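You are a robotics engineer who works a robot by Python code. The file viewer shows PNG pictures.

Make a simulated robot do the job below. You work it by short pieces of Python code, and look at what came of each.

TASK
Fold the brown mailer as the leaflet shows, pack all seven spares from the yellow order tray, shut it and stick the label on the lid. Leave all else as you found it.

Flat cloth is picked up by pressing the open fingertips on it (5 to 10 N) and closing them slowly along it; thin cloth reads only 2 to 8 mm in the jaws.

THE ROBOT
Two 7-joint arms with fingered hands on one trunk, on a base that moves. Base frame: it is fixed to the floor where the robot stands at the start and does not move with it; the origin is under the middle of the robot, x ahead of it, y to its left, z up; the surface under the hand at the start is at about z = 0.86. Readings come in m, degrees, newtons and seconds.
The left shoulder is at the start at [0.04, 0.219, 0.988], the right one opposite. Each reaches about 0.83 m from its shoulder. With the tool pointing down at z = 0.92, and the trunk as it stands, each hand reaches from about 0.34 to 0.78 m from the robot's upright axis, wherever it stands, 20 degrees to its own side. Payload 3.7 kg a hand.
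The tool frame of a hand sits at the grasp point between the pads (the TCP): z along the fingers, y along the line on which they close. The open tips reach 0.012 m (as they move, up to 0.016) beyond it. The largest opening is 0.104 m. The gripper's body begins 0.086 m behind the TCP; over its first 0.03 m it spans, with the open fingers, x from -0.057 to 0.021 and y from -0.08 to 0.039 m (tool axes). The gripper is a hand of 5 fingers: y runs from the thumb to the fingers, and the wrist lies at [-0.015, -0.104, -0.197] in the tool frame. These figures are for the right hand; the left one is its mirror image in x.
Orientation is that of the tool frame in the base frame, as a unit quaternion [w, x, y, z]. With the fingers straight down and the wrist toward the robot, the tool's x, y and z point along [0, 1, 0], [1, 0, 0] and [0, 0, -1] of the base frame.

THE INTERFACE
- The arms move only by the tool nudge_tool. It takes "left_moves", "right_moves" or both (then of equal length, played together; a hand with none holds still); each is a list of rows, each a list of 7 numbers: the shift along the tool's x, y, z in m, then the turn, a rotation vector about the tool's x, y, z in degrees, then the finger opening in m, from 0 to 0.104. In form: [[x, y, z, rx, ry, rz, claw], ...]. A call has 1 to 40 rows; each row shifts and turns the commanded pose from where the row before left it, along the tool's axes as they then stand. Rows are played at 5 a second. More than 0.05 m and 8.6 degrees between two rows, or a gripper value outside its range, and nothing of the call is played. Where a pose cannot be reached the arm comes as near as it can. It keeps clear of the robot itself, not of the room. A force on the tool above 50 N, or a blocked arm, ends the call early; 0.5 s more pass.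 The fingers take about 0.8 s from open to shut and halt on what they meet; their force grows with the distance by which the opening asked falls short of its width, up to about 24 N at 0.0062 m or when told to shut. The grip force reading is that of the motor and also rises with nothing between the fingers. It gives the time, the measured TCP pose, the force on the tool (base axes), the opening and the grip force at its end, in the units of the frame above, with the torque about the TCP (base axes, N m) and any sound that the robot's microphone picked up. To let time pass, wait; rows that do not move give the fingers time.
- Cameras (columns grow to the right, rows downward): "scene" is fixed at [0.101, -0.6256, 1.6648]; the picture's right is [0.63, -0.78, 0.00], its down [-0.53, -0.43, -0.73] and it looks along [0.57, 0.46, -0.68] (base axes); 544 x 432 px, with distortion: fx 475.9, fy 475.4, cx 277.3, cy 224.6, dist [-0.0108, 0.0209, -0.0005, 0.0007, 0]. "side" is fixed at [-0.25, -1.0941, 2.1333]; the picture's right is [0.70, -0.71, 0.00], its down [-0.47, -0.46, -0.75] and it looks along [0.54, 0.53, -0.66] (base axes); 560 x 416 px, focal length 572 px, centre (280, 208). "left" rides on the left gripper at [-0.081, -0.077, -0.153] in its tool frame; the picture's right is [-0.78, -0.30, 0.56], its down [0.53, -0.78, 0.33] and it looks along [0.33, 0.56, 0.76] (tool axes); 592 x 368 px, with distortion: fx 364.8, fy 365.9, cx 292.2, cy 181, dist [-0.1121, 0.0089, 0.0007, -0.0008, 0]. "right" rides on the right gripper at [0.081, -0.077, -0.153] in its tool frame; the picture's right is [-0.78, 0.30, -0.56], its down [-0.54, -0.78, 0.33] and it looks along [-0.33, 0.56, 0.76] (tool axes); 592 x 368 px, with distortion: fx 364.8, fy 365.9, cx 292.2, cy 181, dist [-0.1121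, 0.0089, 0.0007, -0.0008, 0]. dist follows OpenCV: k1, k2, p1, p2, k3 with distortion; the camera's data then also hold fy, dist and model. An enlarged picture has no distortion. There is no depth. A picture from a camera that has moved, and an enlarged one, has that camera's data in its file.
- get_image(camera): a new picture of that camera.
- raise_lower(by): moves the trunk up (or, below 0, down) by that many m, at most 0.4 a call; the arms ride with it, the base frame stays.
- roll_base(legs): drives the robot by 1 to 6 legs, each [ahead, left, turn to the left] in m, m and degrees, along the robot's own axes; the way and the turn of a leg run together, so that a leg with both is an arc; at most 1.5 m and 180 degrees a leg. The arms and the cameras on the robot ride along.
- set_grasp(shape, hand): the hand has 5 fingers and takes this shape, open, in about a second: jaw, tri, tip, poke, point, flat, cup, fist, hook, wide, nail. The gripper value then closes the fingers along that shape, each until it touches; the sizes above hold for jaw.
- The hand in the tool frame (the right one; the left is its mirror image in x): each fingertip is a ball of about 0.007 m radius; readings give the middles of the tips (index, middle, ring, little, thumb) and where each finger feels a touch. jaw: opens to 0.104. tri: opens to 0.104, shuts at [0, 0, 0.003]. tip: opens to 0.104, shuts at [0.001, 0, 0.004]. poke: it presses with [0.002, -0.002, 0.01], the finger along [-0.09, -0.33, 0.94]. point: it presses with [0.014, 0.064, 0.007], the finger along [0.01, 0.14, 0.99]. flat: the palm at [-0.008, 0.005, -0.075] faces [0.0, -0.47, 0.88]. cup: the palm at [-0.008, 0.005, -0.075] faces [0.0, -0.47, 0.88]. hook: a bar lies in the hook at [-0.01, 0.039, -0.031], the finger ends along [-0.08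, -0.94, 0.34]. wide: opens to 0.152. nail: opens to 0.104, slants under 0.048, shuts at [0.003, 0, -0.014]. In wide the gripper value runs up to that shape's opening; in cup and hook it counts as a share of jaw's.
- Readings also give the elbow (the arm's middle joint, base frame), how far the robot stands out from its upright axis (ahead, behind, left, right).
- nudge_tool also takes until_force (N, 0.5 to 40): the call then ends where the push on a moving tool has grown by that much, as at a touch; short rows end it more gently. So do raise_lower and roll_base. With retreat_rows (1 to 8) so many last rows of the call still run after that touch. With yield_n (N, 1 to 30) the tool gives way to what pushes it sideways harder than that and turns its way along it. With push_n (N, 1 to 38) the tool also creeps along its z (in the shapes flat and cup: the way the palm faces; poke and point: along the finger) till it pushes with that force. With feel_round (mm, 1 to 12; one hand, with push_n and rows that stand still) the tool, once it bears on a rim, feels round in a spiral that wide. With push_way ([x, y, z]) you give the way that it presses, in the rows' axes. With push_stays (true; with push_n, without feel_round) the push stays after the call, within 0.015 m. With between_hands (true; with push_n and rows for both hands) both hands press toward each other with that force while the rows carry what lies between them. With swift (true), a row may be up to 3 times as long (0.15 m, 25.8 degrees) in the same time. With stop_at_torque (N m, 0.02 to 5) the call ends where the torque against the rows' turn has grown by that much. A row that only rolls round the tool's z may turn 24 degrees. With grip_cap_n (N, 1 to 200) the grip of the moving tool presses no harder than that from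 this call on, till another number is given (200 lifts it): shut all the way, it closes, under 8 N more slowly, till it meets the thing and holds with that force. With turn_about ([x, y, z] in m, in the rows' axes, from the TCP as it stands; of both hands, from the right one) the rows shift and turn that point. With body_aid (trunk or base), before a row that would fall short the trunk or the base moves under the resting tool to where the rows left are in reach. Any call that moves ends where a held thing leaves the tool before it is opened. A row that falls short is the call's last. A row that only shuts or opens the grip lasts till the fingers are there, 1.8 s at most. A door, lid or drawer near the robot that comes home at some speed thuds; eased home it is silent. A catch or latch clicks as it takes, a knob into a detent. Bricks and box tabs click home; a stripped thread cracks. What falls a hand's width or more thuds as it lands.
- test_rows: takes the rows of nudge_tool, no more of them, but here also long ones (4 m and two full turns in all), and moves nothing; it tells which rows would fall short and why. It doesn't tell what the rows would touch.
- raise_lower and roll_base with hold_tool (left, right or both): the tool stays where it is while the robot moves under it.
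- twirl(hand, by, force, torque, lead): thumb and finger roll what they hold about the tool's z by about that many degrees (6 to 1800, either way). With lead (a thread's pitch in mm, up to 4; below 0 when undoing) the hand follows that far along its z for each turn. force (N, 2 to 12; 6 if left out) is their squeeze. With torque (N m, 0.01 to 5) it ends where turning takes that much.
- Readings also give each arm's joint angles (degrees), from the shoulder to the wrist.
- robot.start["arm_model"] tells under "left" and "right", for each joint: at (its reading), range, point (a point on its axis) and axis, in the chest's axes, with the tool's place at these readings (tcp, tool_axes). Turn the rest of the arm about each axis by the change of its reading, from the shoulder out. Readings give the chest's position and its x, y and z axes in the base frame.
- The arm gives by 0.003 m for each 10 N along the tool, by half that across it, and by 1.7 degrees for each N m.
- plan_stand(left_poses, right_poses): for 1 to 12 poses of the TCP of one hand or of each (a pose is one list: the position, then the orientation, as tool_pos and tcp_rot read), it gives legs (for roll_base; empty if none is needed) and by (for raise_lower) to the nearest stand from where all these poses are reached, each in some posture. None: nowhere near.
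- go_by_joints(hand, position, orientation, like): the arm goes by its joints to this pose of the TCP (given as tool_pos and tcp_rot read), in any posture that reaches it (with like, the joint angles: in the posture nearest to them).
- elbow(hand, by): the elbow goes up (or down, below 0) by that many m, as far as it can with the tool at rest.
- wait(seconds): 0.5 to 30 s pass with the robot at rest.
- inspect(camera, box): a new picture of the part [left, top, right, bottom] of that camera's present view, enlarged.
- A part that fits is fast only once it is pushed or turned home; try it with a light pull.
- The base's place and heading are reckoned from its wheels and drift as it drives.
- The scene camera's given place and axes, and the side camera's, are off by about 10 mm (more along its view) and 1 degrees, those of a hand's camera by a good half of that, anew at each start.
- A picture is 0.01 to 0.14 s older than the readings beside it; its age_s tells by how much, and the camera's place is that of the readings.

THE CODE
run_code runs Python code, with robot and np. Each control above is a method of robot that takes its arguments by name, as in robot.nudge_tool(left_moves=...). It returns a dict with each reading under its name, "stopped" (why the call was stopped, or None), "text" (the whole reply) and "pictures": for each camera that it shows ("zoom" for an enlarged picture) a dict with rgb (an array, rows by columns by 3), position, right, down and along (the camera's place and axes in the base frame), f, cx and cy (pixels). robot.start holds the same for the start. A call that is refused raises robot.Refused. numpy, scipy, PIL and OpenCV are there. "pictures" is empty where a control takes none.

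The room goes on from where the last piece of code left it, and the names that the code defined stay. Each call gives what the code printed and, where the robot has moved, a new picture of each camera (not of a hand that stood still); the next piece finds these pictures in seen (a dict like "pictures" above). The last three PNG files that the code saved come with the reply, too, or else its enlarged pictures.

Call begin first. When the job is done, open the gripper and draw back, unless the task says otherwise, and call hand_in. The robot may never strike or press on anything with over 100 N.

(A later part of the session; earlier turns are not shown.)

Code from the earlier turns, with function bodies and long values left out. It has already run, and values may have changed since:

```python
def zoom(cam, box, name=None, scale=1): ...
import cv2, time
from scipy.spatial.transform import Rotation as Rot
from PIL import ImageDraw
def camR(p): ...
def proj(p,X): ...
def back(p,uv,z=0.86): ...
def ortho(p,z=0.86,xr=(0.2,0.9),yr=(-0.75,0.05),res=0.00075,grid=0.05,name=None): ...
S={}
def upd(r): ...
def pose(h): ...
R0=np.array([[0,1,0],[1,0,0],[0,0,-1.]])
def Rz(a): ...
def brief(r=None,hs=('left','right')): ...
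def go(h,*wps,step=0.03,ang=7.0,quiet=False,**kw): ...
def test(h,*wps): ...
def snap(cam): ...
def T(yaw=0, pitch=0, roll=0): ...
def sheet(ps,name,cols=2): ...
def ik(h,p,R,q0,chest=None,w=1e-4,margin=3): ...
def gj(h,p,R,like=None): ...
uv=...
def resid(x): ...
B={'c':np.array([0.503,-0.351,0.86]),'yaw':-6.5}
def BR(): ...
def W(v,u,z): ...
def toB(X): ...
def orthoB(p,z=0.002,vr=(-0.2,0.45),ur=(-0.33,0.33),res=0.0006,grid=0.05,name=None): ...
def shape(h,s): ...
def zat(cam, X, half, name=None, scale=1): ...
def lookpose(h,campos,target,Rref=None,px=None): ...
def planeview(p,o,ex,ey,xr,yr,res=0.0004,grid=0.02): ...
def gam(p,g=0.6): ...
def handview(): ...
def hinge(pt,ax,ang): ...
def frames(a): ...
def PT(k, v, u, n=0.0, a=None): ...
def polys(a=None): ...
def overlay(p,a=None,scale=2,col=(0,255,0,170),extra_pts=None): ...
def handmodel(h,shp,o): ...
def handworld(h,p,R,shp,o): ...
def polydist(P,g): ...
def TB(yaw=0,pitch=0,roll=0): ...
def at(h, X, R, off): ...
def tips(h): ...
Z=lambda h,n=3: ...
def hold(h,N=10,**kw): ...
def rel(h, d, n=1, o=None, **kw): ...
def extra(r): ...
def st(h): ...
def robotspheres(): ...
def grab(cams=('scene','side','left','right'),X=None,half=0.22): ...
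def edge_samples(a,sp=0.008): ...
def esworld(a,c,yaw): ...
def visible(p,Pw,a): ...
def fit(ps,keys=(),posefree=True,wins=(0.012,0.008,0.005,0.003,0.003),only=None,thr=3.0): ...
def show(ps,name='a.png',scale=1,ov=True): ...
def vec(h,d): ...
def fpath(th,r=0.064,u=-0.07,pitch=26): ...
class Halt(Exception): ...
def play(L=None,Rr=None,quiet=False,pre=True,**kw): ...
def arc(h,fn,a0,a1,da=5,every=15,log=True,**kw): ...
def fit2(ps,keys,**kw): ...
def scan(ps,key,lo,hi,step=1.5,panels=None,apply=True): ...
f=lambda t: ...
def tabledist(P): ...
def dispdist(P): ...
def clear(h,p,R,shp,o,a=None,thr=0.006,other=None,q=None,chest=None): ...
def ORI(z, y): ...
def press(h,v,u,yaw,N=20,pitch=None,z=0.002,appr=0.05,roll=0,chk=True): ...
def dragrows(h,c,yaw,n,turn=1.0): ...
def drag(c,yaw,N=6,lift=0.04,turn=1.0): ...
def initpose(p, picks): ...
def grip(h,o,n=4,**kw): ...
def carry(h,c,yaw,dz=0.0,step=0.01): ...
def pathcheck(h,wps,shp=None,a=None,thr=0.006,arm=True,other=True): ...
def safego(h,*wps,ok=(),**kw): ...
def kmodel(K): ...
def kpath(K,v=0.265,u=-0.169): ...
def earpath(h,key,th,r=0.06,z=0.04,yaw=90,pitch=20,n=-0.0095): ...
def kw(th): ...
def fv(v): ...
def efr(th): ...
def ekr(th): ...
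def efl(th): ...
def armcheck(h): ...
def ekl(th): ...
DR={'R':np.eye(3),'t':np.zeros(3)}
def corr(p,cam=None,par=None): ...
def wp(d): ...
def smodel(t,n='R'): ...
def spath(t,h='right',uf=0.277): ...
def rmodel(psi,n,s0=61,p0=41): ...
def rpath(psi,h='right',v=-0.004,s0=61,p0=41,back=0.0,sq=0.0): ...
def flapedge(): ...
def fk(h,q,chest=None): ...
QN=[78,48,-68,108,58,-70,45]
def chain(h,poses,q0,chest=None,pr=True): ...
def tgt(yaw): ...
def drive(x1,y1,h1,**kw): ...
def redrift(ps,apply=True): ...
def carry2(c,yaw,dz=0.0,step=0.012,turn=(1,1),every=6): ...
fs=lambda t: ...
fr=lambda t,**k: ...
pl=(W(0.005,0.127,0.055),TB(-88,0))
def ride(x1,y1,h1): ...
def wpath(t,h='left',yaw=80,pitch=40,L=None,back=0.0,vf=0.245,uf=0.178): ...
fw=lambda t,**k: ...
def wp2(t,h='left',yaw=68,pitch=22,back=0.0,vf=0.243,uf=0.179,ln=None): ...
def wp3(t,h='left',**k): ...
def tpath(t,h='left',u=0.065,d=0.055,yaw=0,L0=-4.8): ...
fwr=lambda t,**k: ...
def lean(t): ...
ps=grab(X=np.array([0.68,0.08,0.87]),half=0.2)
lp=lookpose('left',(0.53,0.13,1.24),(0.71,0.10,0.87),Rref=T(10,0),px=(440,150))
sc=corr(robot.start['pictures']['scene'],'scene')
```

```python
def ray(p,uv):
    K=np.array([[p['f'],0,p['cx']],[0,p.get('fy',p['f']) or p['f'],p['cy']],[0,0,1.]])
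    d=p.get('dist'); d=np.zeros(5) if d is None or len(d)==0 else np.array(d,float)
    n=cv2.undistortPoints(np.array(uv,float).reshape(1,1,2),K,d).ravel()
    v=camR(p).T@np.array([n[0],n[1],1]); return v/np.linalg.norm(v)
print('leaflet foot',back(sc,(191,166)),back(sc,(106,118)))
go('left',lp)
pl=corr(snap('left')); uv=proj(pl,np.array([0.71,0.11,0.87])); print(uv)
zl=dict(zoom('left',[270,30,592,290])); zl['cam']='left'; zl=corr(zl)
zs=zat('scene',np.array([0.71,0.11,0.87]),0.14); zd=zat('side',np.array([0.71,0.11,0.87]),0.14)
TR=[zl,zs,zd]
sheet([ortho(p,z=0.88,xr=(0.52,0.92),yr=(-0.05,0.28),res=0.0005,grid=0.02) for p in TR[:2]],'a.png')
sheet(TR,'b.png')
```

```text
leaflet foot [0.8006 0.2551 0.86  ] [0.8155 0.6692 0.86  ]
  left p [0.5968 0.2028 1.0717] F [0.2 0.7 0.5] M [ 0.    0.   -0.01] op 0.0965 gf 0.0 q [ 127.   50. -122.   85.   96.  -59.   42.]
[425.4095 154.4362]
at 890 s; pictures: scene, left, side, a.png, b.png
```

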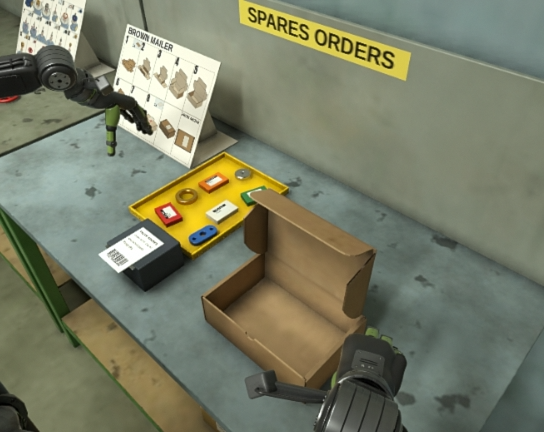

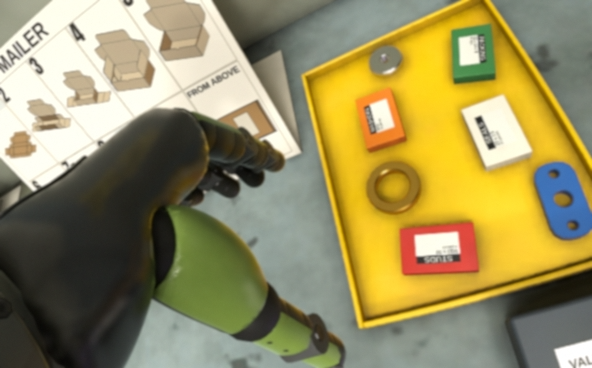

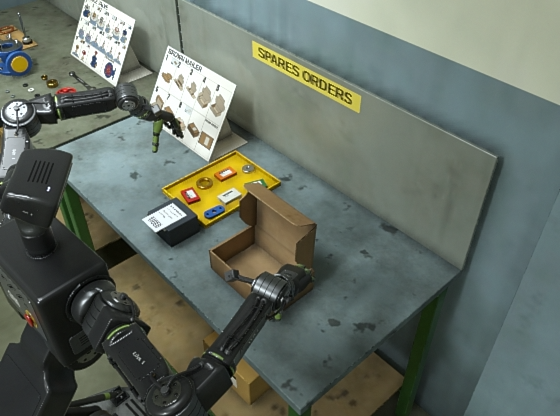

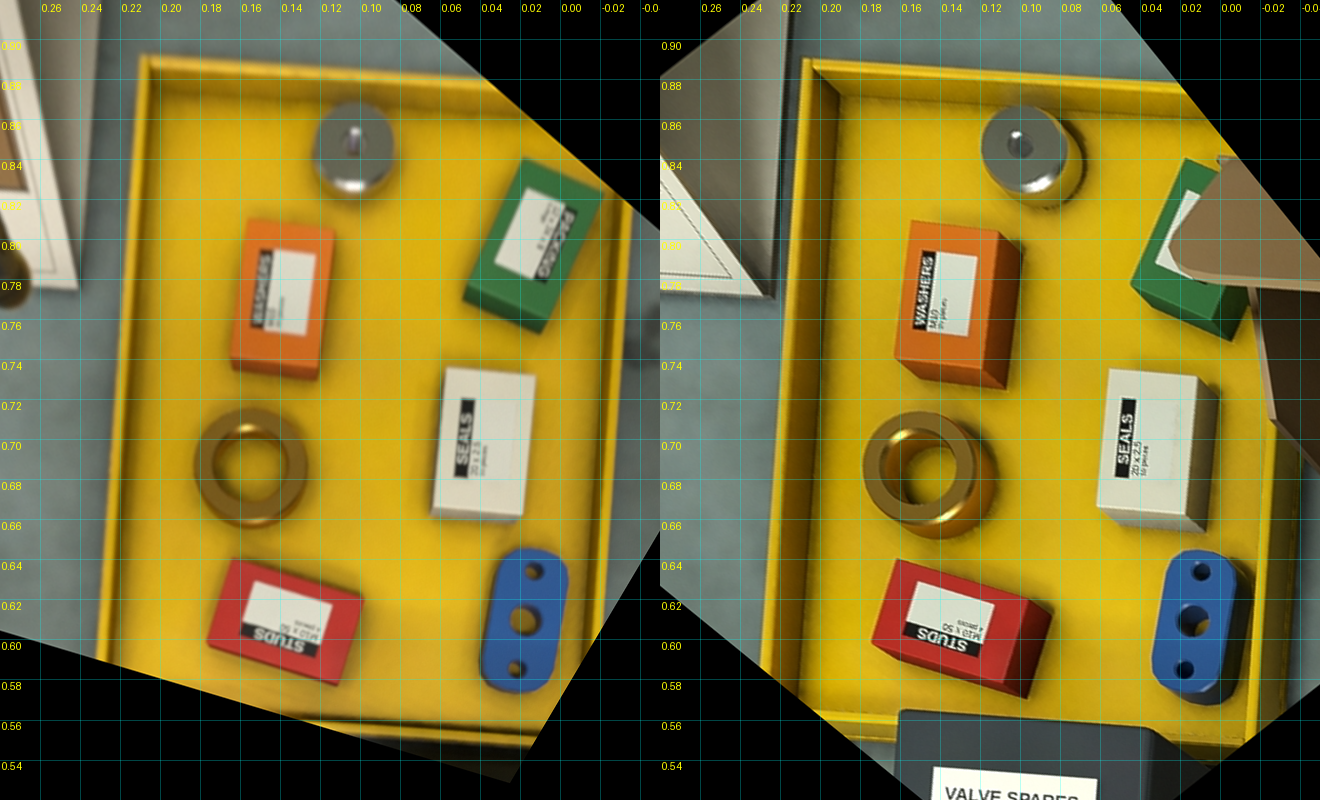

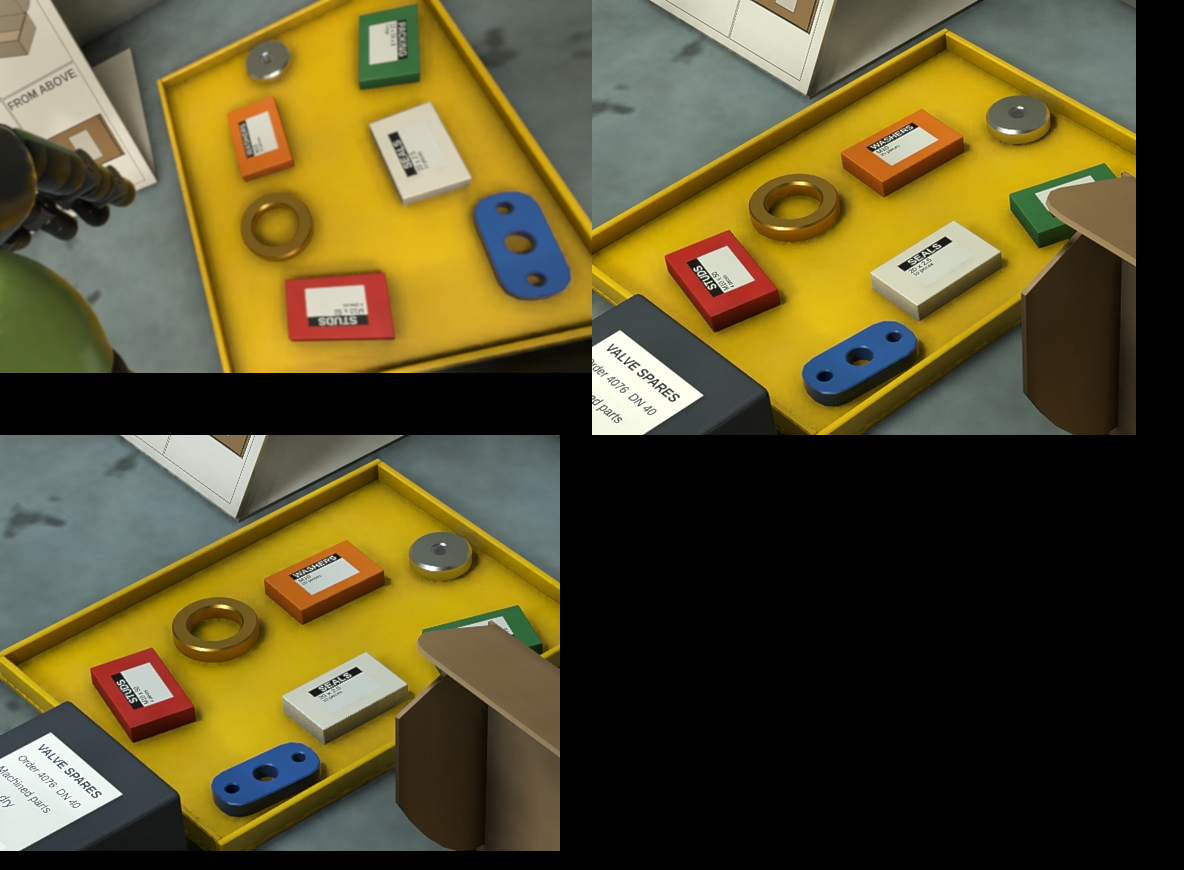

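```python
IT={'red':dict(c=(0.6095,0.1375),ax=73.3,L=0.068,Wd=0.045,H=0.013),'blue':dict(c=(0.610,0.0175),ax=-9.8,L=0.073,Wd=0.038,H=0.009),
'white':dict(c=(0.6995,0.0378),ax=-5.3,L=0.0695,Wd=0.045,H=0.012),'green':dict(c=(0.8015,0.013),ax=-25,L=0.07,Wd=0.044,H=0.013),
'orange':dict(c=(0.773,0.1385),ax=-6.3,L=0.07,Wd=0.045,H=0.013),'ring':dict(c=(0.6875,0.155),ax=0,L=0.055,Wd=0.055,H=0.011),'disc':dict(c=(0.848,0.103),ax=0,L=0.041,Wd=0.041,H=0.009)}
print(fk('left',S['left_joint angles'])[2].round(3), S['trunk travel left (down, up)'], S['stands out'])
q=[90,0,0,2,0,0,0]; P_=fk('left',q)[2]; print(np.linalg.norm(P_[5]-P_[1]))
for Rr in (T(90,0),T(70,0),T(60,-20)):
    lp=lookpose('right',(0.33,-0.50,1.2),(0.15,-0.2,0.2),Rref=Rr,px=(150,170)); print(lp[0],Rot.from_matrix(lp[1]@R0.T).as_euler('zyx',degrees=True)); chain('right',[lp],S['right_joint angles'])
z=zoom('side',[0,260,210,416],'a.png',2)
```

```text
[[0.049 0.059 1.138]
 [0.05  0.127 1.138]
 [0.099 0.2   1.175]
 [0.232 0.357 1.261]
 [0.323 0.328 1.269]
 [0.498 0.232 1.269]
 [0.529 0.23  1.224]] [-0.377, 0.094] [0.663, 0.359, 0.525, 0.591]
0.6106349749567559
[ 0.3778 -0.4405  1.0203] [95.5238  9.5329 -9.8534]
    r [  70.   66.  -47.   94.  115. -111.  -55.] 0 elbow [ 0.18 -0.6   1.1 ]
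[ 0.3753 -0.4654  1.0133] [78.3572 17.7822 -8.9947]
    r [  68.   69.  -47.   92.  113. -109.  -43.] 0 elbow [ 0.17 -0.6   1.11]
[ 0.3692 -0.481   1.0097] [66.5788 22.8798 -6.9897]
    r [-26. 123.  11.  91. 149. -77. -60.] 0 elbow [ 0.14 -0.57  1.29]
at 890 s; pictures: a.png
```

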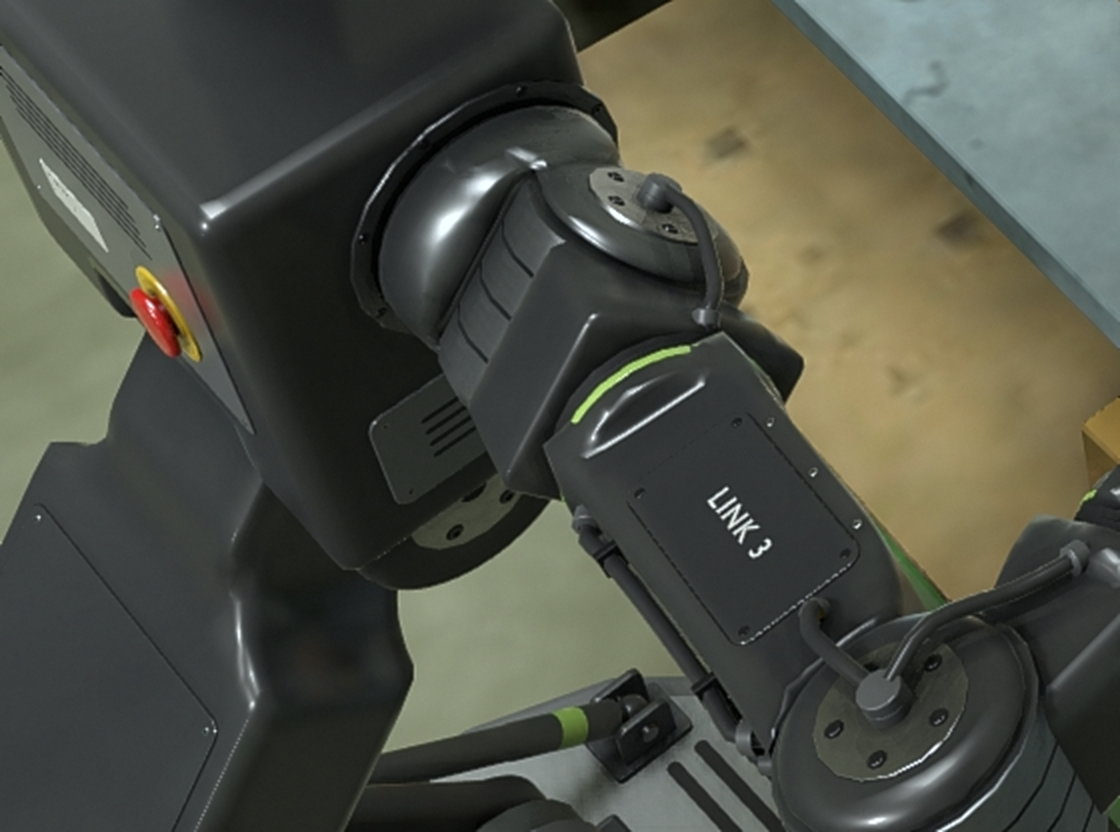

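```python
lp=lookpose('right',(0.31,-0.55,1.22),(0.15,-0.2,0.2),Rref=T(80,0),px=(150,170))
safego('right',(lp[0],lp[1],0.02))
pr=corr(snap('right'))
sheet([ortho(pr,z=zz,xr=(-0.2,0.55),yr=(-0.6,0.3),res=0.0015,grid=0.05) for zz in (0.25,0.1)],'a.png')
```

```text
pathcheck right {}
  right p [ 0.3601 -0.4954  1.0395] F [ 0.   0.9 -0.2] M [ 0.01 -0.02 -0.02] op 0.0214 gf 0.2 q [  66.   71.  -38.   90.  116. -116.  -53.]
at 893 s; pictures: scene, right, side, a.png
```

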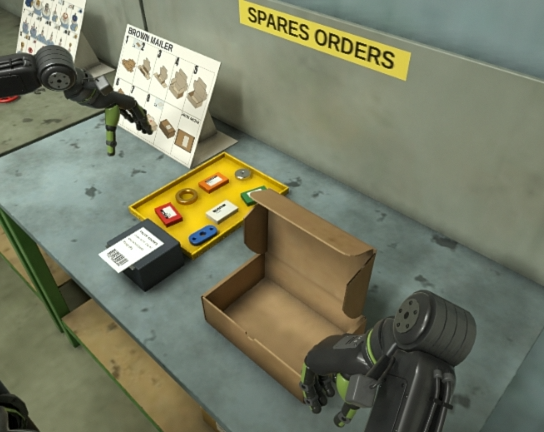

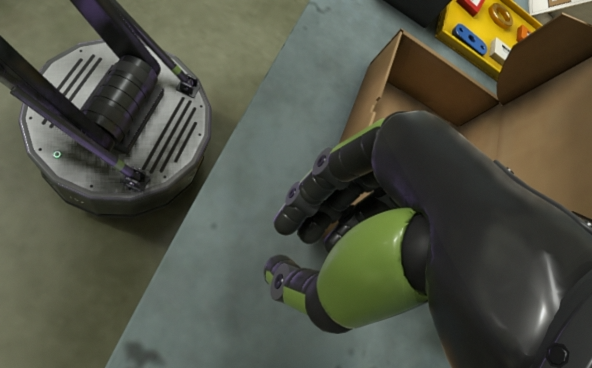

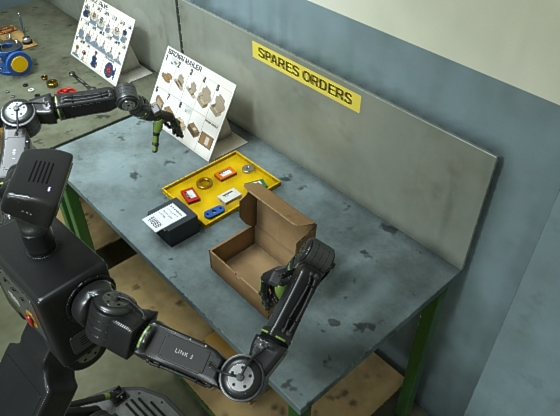

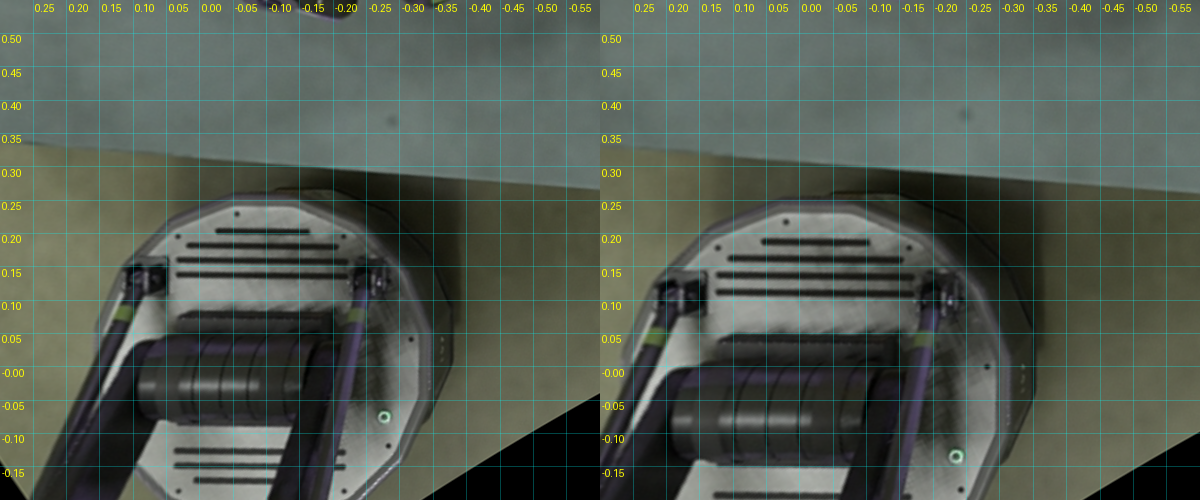

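```python
ZF=0.866
OBS={}
def setobs(n,c,yaw,half,rnd=False): OBS[n]=(np.array(c,float),yaw,np.array(half,float),rnd)
def itemobs(n,c=None,ax=None,zb=ZF):
    it=IT[n]; c=it['c'] if c is None else c; ax=it['ax'] if ax is None else ax
    setobs(n,[c[0],c[1],zb+it['H']/2],ax,[it['L']/2,it['Wd']/2,it['H']/2],n in('ring','disc','blue'))
for n in IT: itemobs(n)
tc=np.array([0.7205,0.0985,0]); ty=-3.7
for n,d,h_ in(('rimF',(-0.164,0),(0.002,0.122)),('rimB',(0.164,0),(0.002,0.122)),('rimL',(0,0.1205),(0.165,0.002)),('rimR',(0,-0.1205),(0.165,0.002))):
    setobs(n,tc+Rz(ty)@np.array([*d,0])+[0,0,0.871],ty,[*h_,0.011])
setobs('leaflet',[0.89,0.46,0.99],0,[0.09,0.215,0.14])
def obsdist(P,o):
    c,yaw,h_,rnd=o; Q=np.abs((P-c)@Rz(yaw))
    if rnd: dr=np.hypot(np.maximum(Q[:,0]-(h_[0]-h_[1]),0),Q[:,1])-h_[1]; d=np.c_[dr,Q[:,2]-h_[2]]
    else: d=Q-h_
    return np.linalg.norm(np.maximum(d,0),axis=1)+np.minimum(d.max(1),0)
_clear0=clear if '_clear0' not in globals() else _clear0
SKIP=set()
def clear(h,p,R,shp,o,a=None,thr=0.006,other=None,q=None,chest=None):
    out=_clear0(h,p,R,shp,o,a,thr,other,q,chest); P,r,N=handworld(h,p,R,shp,o)
    if q is not None:
        pts=fk(h,q,chest)[2]; l=np.r_[np.linspace(pts[1],pts[3],8),np.linspace(pts[3],pts[5],10)]
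        P=np.r_[P,l]; r=np.r_[r,[0.065]*9,[0.05]*9]; N=np.r_[N,['arm']*18]
    for k,ob in OBS.items():
        if k in SKIP: continue
        d=obsdist(P,ob)-r
        for n in np.unique(N):
            m=d[N==n].min()
            if m<thr: out[n+'-'+k]=float(round(m*1000,1))
    return out
im=ortho(TR[1],z=0.88,xr=(0.52,0.92),yr=(-0.05,0.28),res=0.0005,grid=0); im0=ortho(TR[0],z=0.88,xr=(0.52,0.92),yr=(-0.05,0.28),res=0.0005,grid=0)
def drawobs(im,xr=(0.52,0.92),yr=(-0.05,0.28),res=0.0005):
    d=ImageDraw.Draw(im)
    for k,(c,yaw,h_,rnd) in OBS.items():
        g=[c+Rz(yaw)@np.array([a*h_[0],b*h_[1],0]) for a,b in((1,1),(1,-1),(-1,-1),(-1,1),(1,1))]
        d.line([((yr[1]-x[1])/res,(xr[1]-x[0])/res) for x in g],fill=(255,0,255))
    return im
sheet([drawobs(im0),drawobs(im)],'a.png')
for nm,v,u,yaw,roll,shp,o in (('white',0.018,-0.08,0,0,'jaw',0.082),('orange',0.018,0.025,0,0,'jaw',0.082),('b',0.018,0.055,0,0,'jaw',0.082),('b',0.025,0.0,0,0,'jaw',0.082),('blue',0.018,0.075,0,15,'tri',0.083),('blue',0.018,0.075,0,-15,'tri',0.083),
   ('red',-0.046,-0.06,-90,0,'tri',0.078),('ring',-0.046,0.02,-90,0,'tri',0.065),('disc',-0.046,0.075,-90,0,'tip',0.05),('disc',-0.046,0.075,-90,0,'nail',0.048)):
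    print(nm,v,u,yaw,roll,shp,clear('left',W(v,u,0.0155),TB(yaw,0,roll),shp,o,thr=0.008))
```

```text
white 0.018 -0.08 0 0 jaw {'f0-base': 2.0, 'f1-base': 5.0, 'index-base': 2.0, 'thumb-base': 2.7, 'f0-K': 6.5, 'f1-K': 6.6, 'f2-K': 6.8, 'index-K': 6.5, 'f0-table': 5.5, 'index-table': 5.5, 'thumb-table': 6.2}
orange 0.018 0.025 0 0 jaw {'f0-base': 2.0, 'f1-base': 5.0, 'index-base': 2.0, 'thumb-base': 2.7, 'f0-K': 6.5, 'f1-K': 6.6, 'f2-K': 6.8, 'index-K': 6.5, 'f0-table': 5.5, 'index-table': 5.5, 'thumb-table': 6.2}
b 0.018 0.055 0 0 jaw {'f0-base': 2.0, 'f1-base': 5.0, 'index-base': 2.0, 'thumb-base': 2.7, 'f0-K': 6.5, 'f1-K': 6.6, 'f2-K': 6.8, 'index-K': 6.5, 'f0-table': 5.5, 'index-table': 5.5, 'thumb-table': 6.2}
b 0.025 0.0 0 0 jaw {'f0-base': 2.0, 'f1-base': 5.0, 'index-base': 2.0, 'thumb-base': 2.7, 'f0-K': -0.5, 'f1-K': -0.4, 'f2-K': -0.2, 'index-K': -0.5, 'f2-L': 1.8, 'f0-table': 5.5, 'index-table': 5.5, 'thumb-table': 6.2}
blue 0.018 0.075 0 15 tri {'f0-base': 4.7, 'index-base': 0.5, 'thumb-base': 2.8, 'f0-K': 6.2, 'index-K': 6.2, 'index-table': 4.0, 'thumb-table': 6.3}
blue 0.018 0.075 0 -15 tri {'f0-base': -0.5, 'index-base': 3.7, 'thumb-base': 2.8, 'f0-K': 6.1, 'index-K': 6.2, 'f1-FL': 6.3, 'f1-KL': -4.4, 'f2-KL': -7.1, 'palm-KL': 1.4, 'f1-SL': 0.4, 'f2-SL': -9.7, 'palm-SL': -4.2, 'f1-PL': -5.6, 'f2-PL': -5.7, 'palm-PL': -4.2, 'f1-IL': -5.8, 'f2-IL': -6.3, 'palm-IL': -2.4, 'f1-WL': 7.3, 'palm-WL': 2.8, 'f0-table': 3.0, 'index-table': 7.2, 'thumb-table': 6.3}
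red -0.046 -0.06 -90 0 tri {'f0-base': 2.0, 'index-base': 2.0, 'thumb-base': 2.7, 'f0-FR': 7.5, 'index-FR': 7.5, 'f0-IR': 3.5, 'index-IR': 3.5, 'f0-table': 5.5, 'index-table': 5.5, 'thumb-table': 6.2}
ring -0.046 0.02 -90 0 tri {'f0-base': 2.0, 'index-base': 2.0, 'thumb-base': 2.5, 'wrist-WL': 6.4, 'f0-table': 5.5, 'index-table': 5.5, 'thumb-table': 6.0}
disc -0.046 0.075 -90 0 tip {'index-base': 2.0, 'thumb-base': 2.4, 'thumb-FL': -6.0, 'thumb-SL': 1.6, 'thumb-PL': -2.9, 'thumb-IL': -5.4, 'index-table': 5.5, 'thumb-table': 5.9}
disc -0.046 0.075 -90 0 nail {'thumb-FL': -12.4, 'thumb-SL': -5.7, 'thumb-PL': -8.0, 'thumb-IL': -11.8}
at 893 s; pictures: a.png
```

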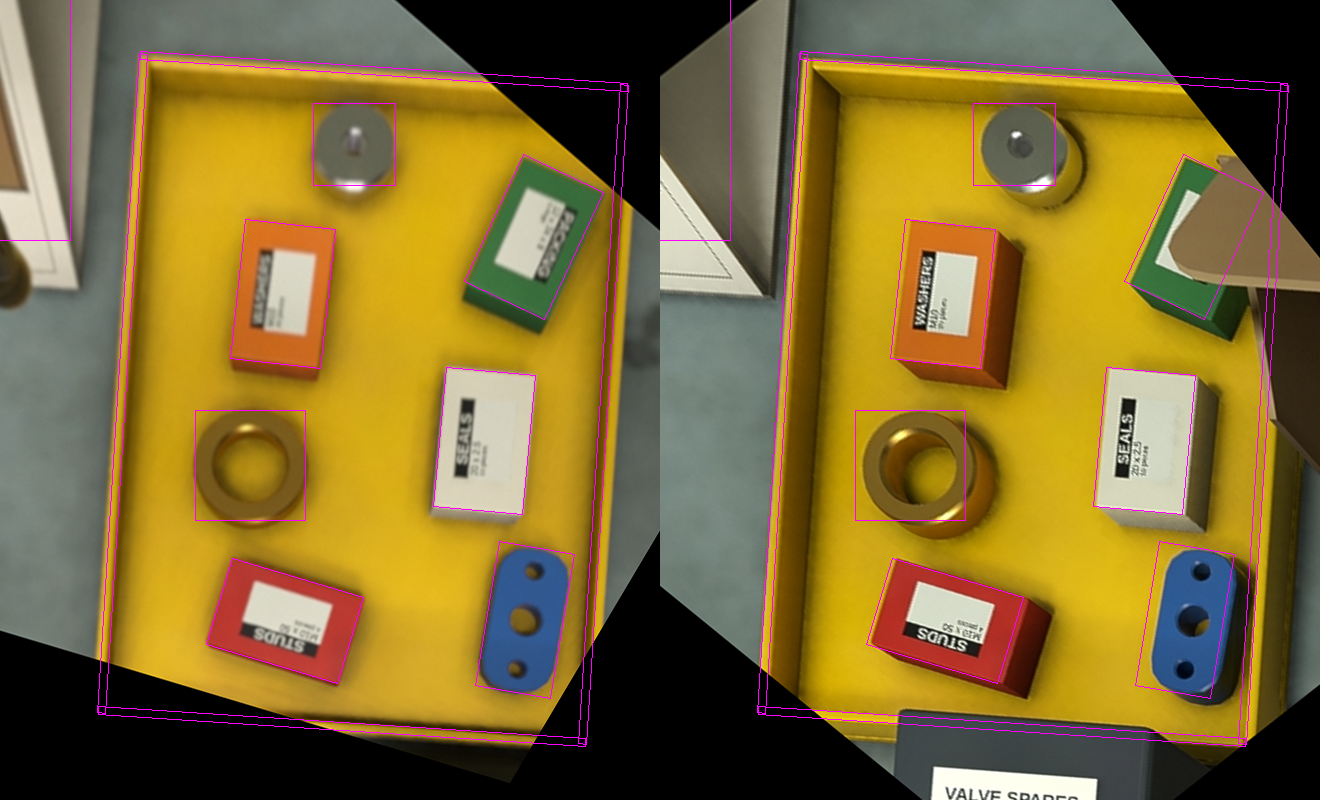

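```python
setobs('rimR',tc+Rz(ty)@np.array([0,-0.124,0])+[0,0,0.871],ty,[0.165,0.002,0.011])
def pk(n,yaw,roll=0,dz=0.013): return (np.array([*IT[n]['c'],ZF+dz]),T(yaw,0,roll))
PL={'white':(pk('white',-5.3),(0.018,-0.078,0),'jaw',0.084),'green':(pk('green',-25),(0.018,-0.026,0),'jaw',0.084),'orange':(pk('orange',-6.3),(0.018,0.026,0),'jaw',0.084),
 'blue':(pk('blue',-9.8,15),(0.018,0.076,0,15),'tri',0.083),'red':(pk('red',-106.7),(-0.047,-0.055,-90),'tri',0.082),'ring':(pk('ring',-50),(-0.047,0.025,-80),'tri',0.068),'disc':(pk('disc',-40),(-0.042,0.076,-50),'tip',0.052)}
def plpose(t,z=0.0155): return (W(t[0],t[1],z),TB(t[2],0,t[3] if len(t)>3 else 0))
for ch in ((0.03,0.0,1.10,-30),(0.02,-0.03,1.10,-30),(0.03,0.05,1.10,-35),(0.02,0.03,1.13,-25)):
    print(ch)
    for n,(p_,t,shp,o) in PL.items():
        q,e=ik('left',*p_,[85,40,-65,80,75,-70,10],ch); q2,e2=ik('left',*plpose(t),QN,ch)
        print('  %-6s'%n,q.round(),round(e*1000),'|',q2.round(),round(e2*1000))
for n,(p_,t,shp,o) in PL.items(): print(n,clear('left',*p_,shp,o,thr=0.006))
```

```text
(0.03, 0.0, 1.1, -30)
  white  [ 70.  60. -68.  97.  49. -77.  61.] 0 | [ 83. -13. -81.  45.  40. -88.  82.] 0
  green  [ 77.  47. -68.  60.  65. -60.  19.] 0 | [ 80.  -0. -80.  66.  40. -94.  87.] 0
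  orange [ 72.  66. -68.  79.  59. -64.  40.] 0 | [ 78.  10. -78.  81.  39. -98.  89.] 0
  blue   [ 72.  54. -73. 113.  42. -99.  67.] 0 | [  81.   10.  -83.   80.   42. -108.   82.] 0
  red    [ 62.  75. -59.  83. 118. -81. -73.] 0 | [ 75.   9. -70.  71.  75. -64.  -8.] 0
  ring   [ 69.  81. -70.  89.  96. -53. -16.] 0 | [ 75.  25. -74.  93.  70. -64.  11.] 0
  disc   [ 80.  42. -58.  27.  83. -62. -33.] 0 | [ 74.  32. -76. 108.  51. -75.  51.] 0
(0.02, -0.03, 1.1, -30)
  white  [ 70.  64. -68.  96.  51. -74.  58.] 0 | [ 81.  -5. -80.  57.  40. -91.  84.] 0
  green  [ 76.  49. -68.  58.  68. -59.  14.] 0 | [ 79.   6. -79.  73.  39. -96.  87.] 0
  orange [ 72.  68. -68.  76.  62. -61.  35.] 0 | [ 77.  15. -78.  86.  40. -99.  88.] 0
  blue   [ 71.  60. -72. 114.  42. -95.  64.] 0 | [  80.   15.  -82.   86.   42. -109.   82.] 0
  red    [ 63.  77. -60.  79. 119. -84. -78.] 0 | [ 74.  15. -70.  77.  76. -65.  -8.] 0
  ring   [ 69.  82. -70.  85. 101. -54. -23.] 0 | [ 74.  31. -73.  97.  71. -63.   9.] 0
  disc   [ 85.  37. -55.   8.  83. -62. -47.] 2 | [ 74.  37. -75. 112.  52. -74.  49.] 0
(0.03, 0.05, 1.1, -35)
  white  [ 70.  60. -68.  97.  47. -80.  66.] 0 | [ 87. -20. -90.  25.  51. -79.  79.] 1
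  green  [ 76.  49. -69.  63.  62. -61.  25.] 0 | [ 82.  -4. -80.  55.  40. -92.  86.] 0
  orange [ 71.  68. -69.  83.  57. -66.  47.] 0 | [ 79.   7. -78.  72.  39. -97.  89.] 0
  blue   [  73.   53.  -73.  112.   42. -102.   70.] 0 | [  82.    7.  -83.   72.   42. -107.   82.] 0
  red    [ 64.  79. -64.  88. 119. -75. -68.] 0 | [ 76.   7. -69.  63.  74. -63.  -9.] 0
  ring   [ 71.  84. -73.  94.  92. -51.  -7.] 0 | [ 75.  24. -74.  88.  68. -63.  13.] 0
  disc   [ 77.  49. -60.  39.  82. -60. -22.] 0 | [ 75.  30. -76. 103.  50. -76.  53.] 0
(0.02, 0.03, 1.13, -25)
  white  [ 70.  45. -69.  86.  44. -75.  60.] 0 | [ 83. -20. -90.  36.  46. -73.  83.] 27
  green  [ 78.  30. -70.  42.  65. -55.  13.] 0 | [ 80. -16. -82.  41.  39. -82.  80.] 0
  orange [ 72.  51. -69.  69.  55. -62.  39.] 0 | [ 77.  -4. -81.  62.  37. -89.  84.] 0
  blue   [ 72.  41. -76. 102.  37. -95.  65.] 0 | [ 80.  -4. -85.  62.  40. -99.  77.] 0
  red    [ 60.  59. -54.  75. 108. -84. -71.] 0 | [ 74.  -6. -68.  50.  75. -61. -21.] 0
  ring   [ 66.  66. -66.  82.  88. -54. -14.] 0 | [ 73.  12. -75.  78.  70. -60.   3.] 0
  disc   [ 82.  25. -55.   8.  81. -54. -41.] 14 | [ 73.  20. -79.  95.  49. -69.  46.] 0
white {}
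green {}
orange {'thumb-ring': 3.0}
blue {'index-blue': 5.4, 'f0-white': -3.6, 'thumb-rimF': 0.2}
red {}
ring {}
disc {'index-disc': 5.6, 'index-rimB': -1.1}
at 893 s; pictures: none, as the robot has not moved
```

```python
safego('right',(np.array([0.36,-0.50,1.08]),T(50,10),0.02))
safego('left',(np.array([0.45,0.27,1.08]),T(10,0),0.084))
drive(0.028,-0.04,-33)
r=upd(robot.raise_lower(by=-0.035)); brief()
safego('right',(np.array([0.38,-0.60,1.06]),T(20,10),0.02))
print(S['chest position'])
ps=grab(X=W(0.0,0.05,0.06),half=0.24); redrift(ps); show(ps,'a.png')
```

```text
pathcheck right {}
  right p [ 0.3591 -0.5019  1.077 ] F [ 0.3 -0.2  0.6] M [-0.02  0.   -0.03] op 0.0195 gf 0.0 q [ 56. 104. -41. 105. 135. -69. -47.]
pathcheck left {}
  left p [0.4495 0.2684 1.0792] F [-0.1 -0.4  0. ] M [0.01 0.01 0.  ] op 0.0824 gf 0.0 q [ 144.   77. -122.  116.   82.  -79.   49.]
None [0.0266, -0.0365, -32.4] [0.0264, -0.0385, 1.1382]
  left p [0.5969 0.0342 1.0798] F [ 0.2 -0.6 -0.6] M [ 0.04  0.   -0.02] op 0.0843 gf 0.0 q [ 143.   76. -122.  116.   82.  -79.   49.]
  right p [ 0.112  -0.5709  1.0767] F [0.2 0.2 0.8] M [ 0.01 -0.01  0.  ] op 0.0195 gf 0.1 q [ 56. 104. -41. 105. 135. -69. -47.]
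  left p [0.5959 0.0348 1.0446] F [-0.7  0.5  0.7] M [0.   0.   0.04] op 0.0843 gf 0.0 q [ 143.   76. -122.  116.   81.  -78.   49.]
  right p [ 0.1129 -0.5712  1.0434] F [-0.5 -0.1  1. ] M [ 0.03 -0.02  0.  ] op 0.0195 gf 0.1 q [ 56. 104. -42. 105. 135. -69. -47.]
pathcheck right {}
  right p [ 0.3798 -0.6023  1.0576] F [1.  0.2 0.1] M [0.   0.01 0.02] op 0.0195 gf 0.1 q [ 80.  44. -41.  65.  91. -86. -34.]
[0.0291, -0.0395, 1.1048]
fit c [ 0.518  -0.2933] yaw -4.4 {} med 0.8 n 1271
fit c [ 0.5208 -0.2857] yaw -4.1 {} med 0.57 n 317
fixed [ 0.518  -0.2933  0.86  ] -4.367145130691134 hand [ 0.5208 -0.2857  0.86  ] -4.148191615644154
[0.0089 0.0044 0.    ]
at 903 s; pictures: scene, right, left, side, a.png
```

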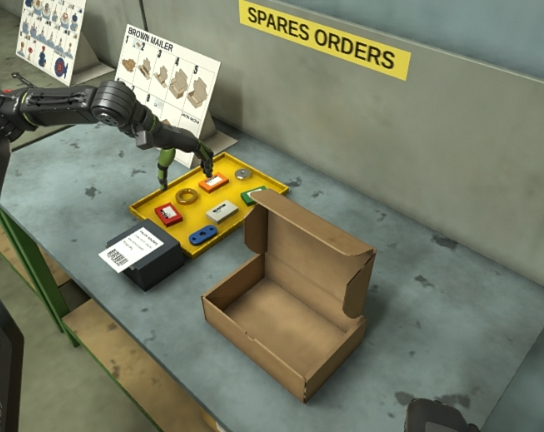

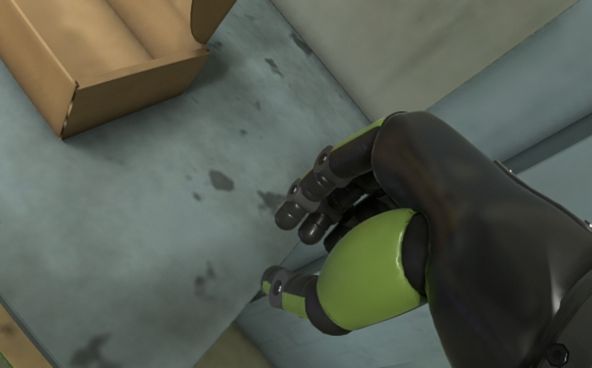

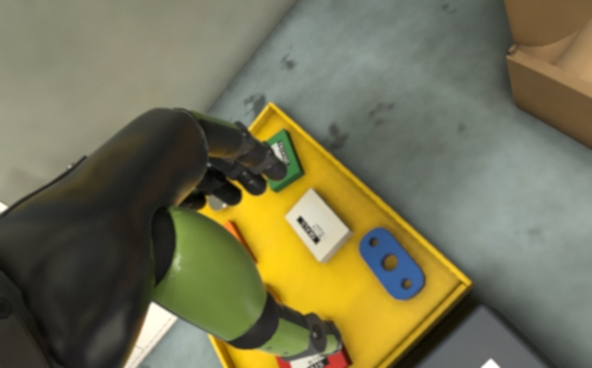

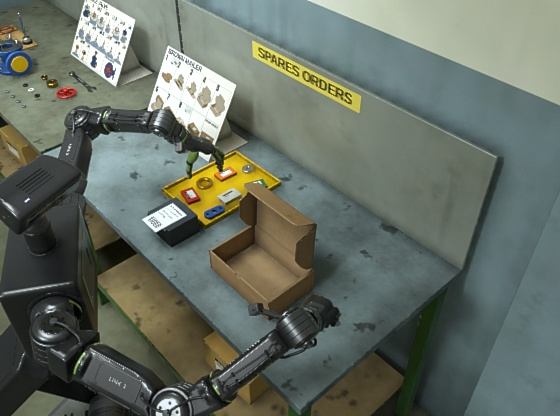

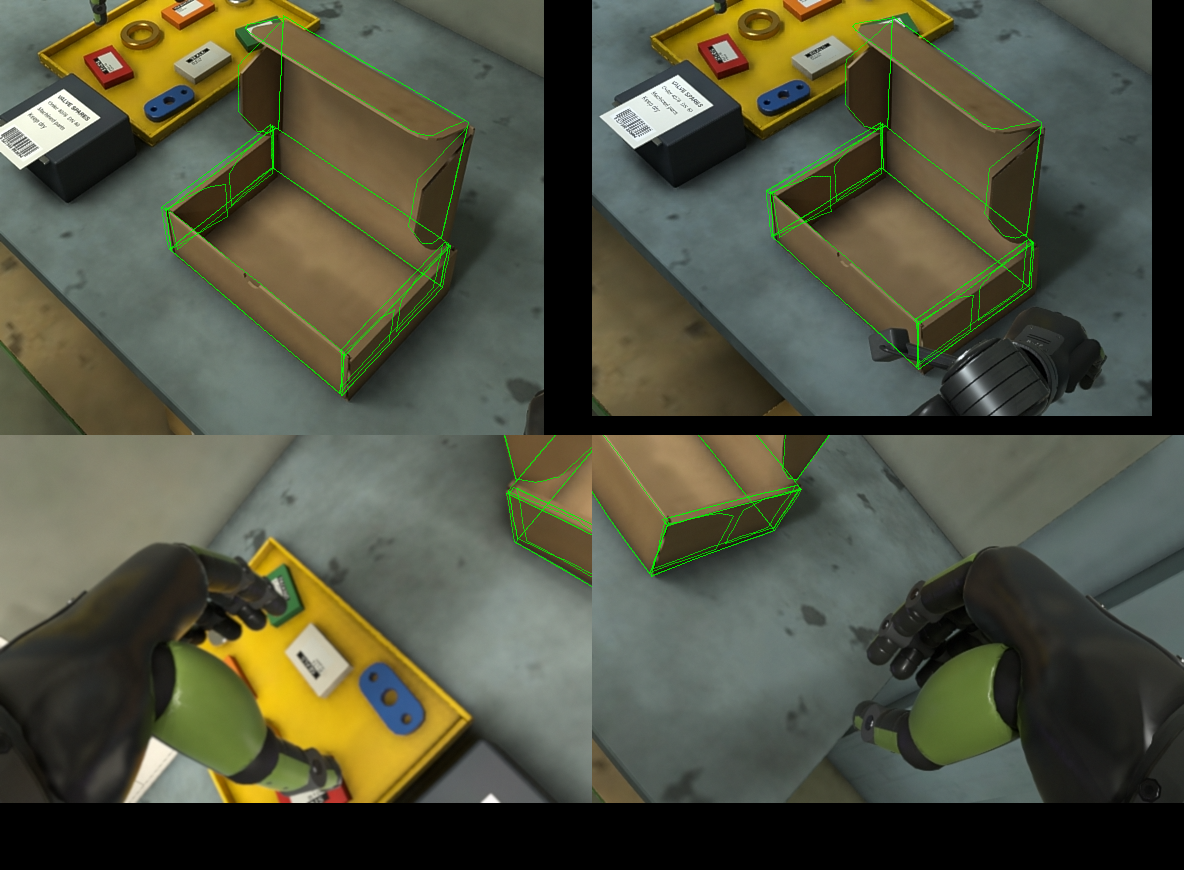

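```python
def shiftobs(d):
    for n in IT: IT[n]['c']=tuple(np.array(IT[n]['c'])+d)
    for k,(c,yaw,h_,rnd) in list(OBS.items()):
        if not k.startswith('in_'): OBS[k]=(c+np.r_[d,0],yaw,h_,rnd)
shiftobs(np.array([0.003,0.008]))
r=upd(robot.elbow(hand='left',by=-0.13)); brief(hs=['left']); print(S['left_elbow'])
lpr=lookpose('right',(0.36,-0.52,1.2),W(0,0,0.02),Rref=T(40,0),px=(170,130))
safego('right',(lpr[0],lpr[1],0.02))
p_=pk('white',-5.3)
safego('left',(p_[0]+[0,0,0.07],p_[1],0.086))
def topview(c,half=0.09,z=0.879,cams=('left','scene'),name='a.png'):
    xr=(c[0]-half,c[0]+half); yr=(c[1]-half,c[1]+half); res=2*half/600; ims=[]
    for cam in cams:
        p=corr(snap(cam)) if cam in('left','right') else zat(cam,np.array([c[0],c[1],z]),half*1.1)
        ims.append(drawobs(ortho(p,z=z,xr=xr,yr=yr,res=res,grid=0.02),xr,yr,res))
    sheet(ims,name)
topview((0.70,0.04),0.12)
```

```text
left p [0.5973 0.0346 1.0444] F [-0.3 -0.5  0. ] M [ 0.01 -0.01 -0.03] op 0.0843 gf 0.0 q [  57.   63.  -18.  117.   63. -109.   40.]
[0.4409, 0.2889, 1.0391]
pathcheck right {}
  right p [ 0.4765 -0.4859  1.0476] F [ 0.1 -0.3  0.9] M [0.05 0.   0.04] op 0.0195 gf 0.1 q [ 95.  13. -46.  21.  95. -99. -60.]
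pathcheck left {}
  left p [0.7036 0.044  0.9481] F [ 0.1 -0.7  0.8] M [ 0.05 -0.07  0.  ] op 0.0859 gf 0.1 q [ 51.  60. -28.  99.  46. -93.  44.]
at 910 s; pictures: scene, right, left, side, a.png
```

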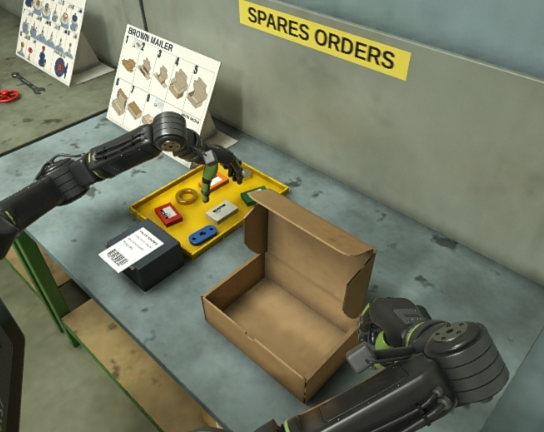

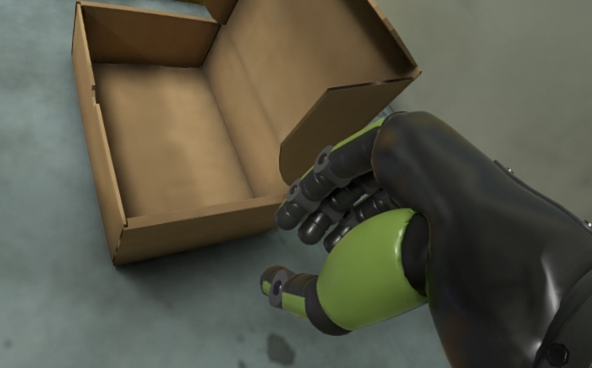

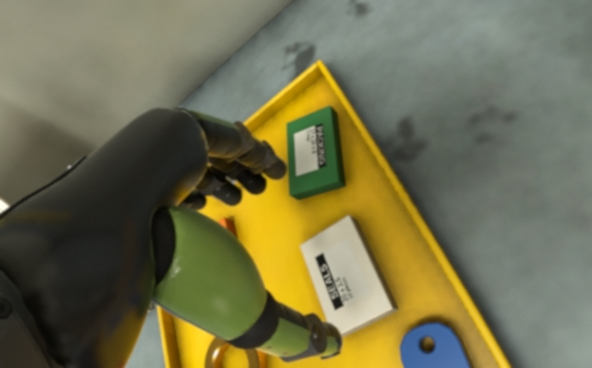

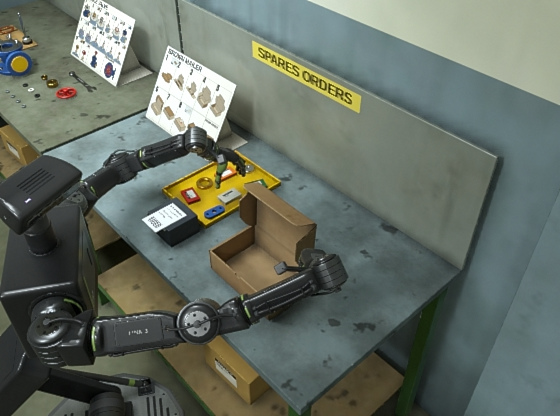

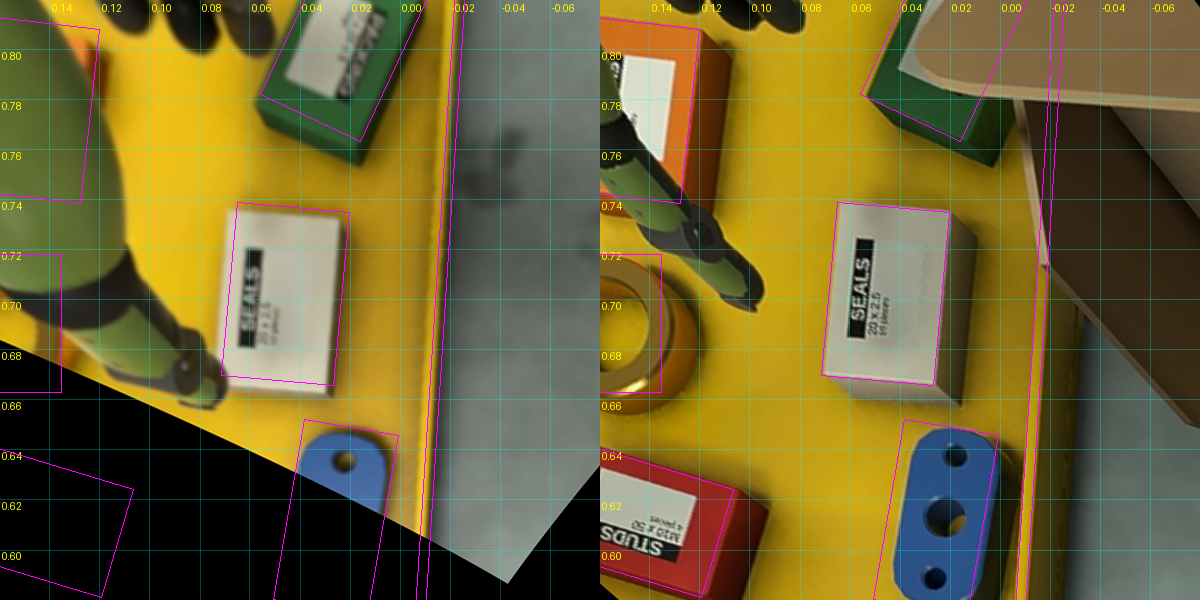

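```python
shiftobs(np.array([-0.0025,0.002]))
lpr=lookpose('right',(0.30,-0.61,1.2),W(0,0,0.02),Rref=T(40,0),px=(190,110))
safego('right',(lpr[0],lpr[1],0.02))
print(clear('left',*plpose((0.018,-0.078,0),0.13),'tri',0.07,other=('right',*pose('right'),'jaw',0.02)))
shape('left','tri')
def descend(h,p,R,o,zlo,appr=0.012,F=2.5):
    go(h,(p+[0,0,appr],R,o),(p+[0,0,appr],R,o),quiet=True)
    e=pose(h)[0]-(p+[0,0,appr]); print('err',(e*1000).round(1))
    r=go(h,(np.array([p[0],p[1],zlo]),R,o),step=0.003,until_force=F,quiet=True)
    print('stopped' if r['stopped'] else 'no touch',pose(h)[0].round(4),S[h+'_contact_force'],S.get(h+'_touch'))
p_=pk('white',-5.3)
descend('left',*p_,0.086,0.872,appr=0.025)
```

```text
pathcheck right {'IK': -9}
Traceback (most recent call last):
  File "code142", line 3, in <module>
    safego('right',(lpr[0],lpr[1],0.02))
    ~~~~~~^^^^^^^^^^^^^^^^^^^^^^^^^^^^^^
  File "code49", line 22, in safego
    if bad: raise Halt('unsafe %s'%bad)
            ^^^^^^^^^^^^^^^^^^^^^^^^^^^
Halt: unsafe {'IK': -9}
at 910 s; pictures: none, as the robot has not moved
```

```python
lpr=lookpose('right',(0.27,-0.57,1.2),W(0,0,0.02),Rref=T(35,0),px=(190,110))
safego('right',(lpr[0],lpr[1],0.02))
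print(clear('left',*plpose((0.018,-0.078,0),0.13),'tri',0.07,other=('right',*pose('right'),'jaw',0.02)))
shape('left','tri')
def descend(h,p,R,o,zlo,appr=0.012,F=2.5):
    go(h,(p+[0,0,appr],R,o),(p+[0,0,appr],R,o),(p+[0,0,appr],R,o),quiet=True)
    e=pose(h)[0]-(p+[0,0,appr]); print('err',(e*1000).round(1))
    r=go(h,(np.array([p[0],p[1],zlo]),R,o),step=0.003,until_force=F,quiet=True)
    print('stopped' if r['stopped'] else 'no touch',pose(h)[0].round(4),S[h+'_contact_force'],r.get(h+'_touch'))
p_=pk('white',-5.3)
descend('left',*p_,0.086,0.872,appr=0.025)
```

```text
pathcheck right {}
  right p [ 0.3968 -0.5375  1.0541] F [-0.2  0.5  0.1] M [ 0.02  0.   -0.01] op 0.0195 gf 0.2 q [  85.   33.  -42.   49.  102. -100.  -50.]
{'hands cam/index': 61.0}
left tri 0.0953 [[-0.008, 0.0578, 0.0027], [0.0101, 0.059, 0.0039], [0.0249, -0.0072, -0.0521], [0.0367, -0.0097, -0.0559], [0.0002, -0.059, 0.0015]]
err [-1.7  0.3 -2.1]
stopped [0.7015 0.0481 0.8773] [-0.8, -0.4, 0.6] [None, [0.011, 0.0515, 0.0115], None, None, None]
at 916 s; pictures: scene, right, left, side
```

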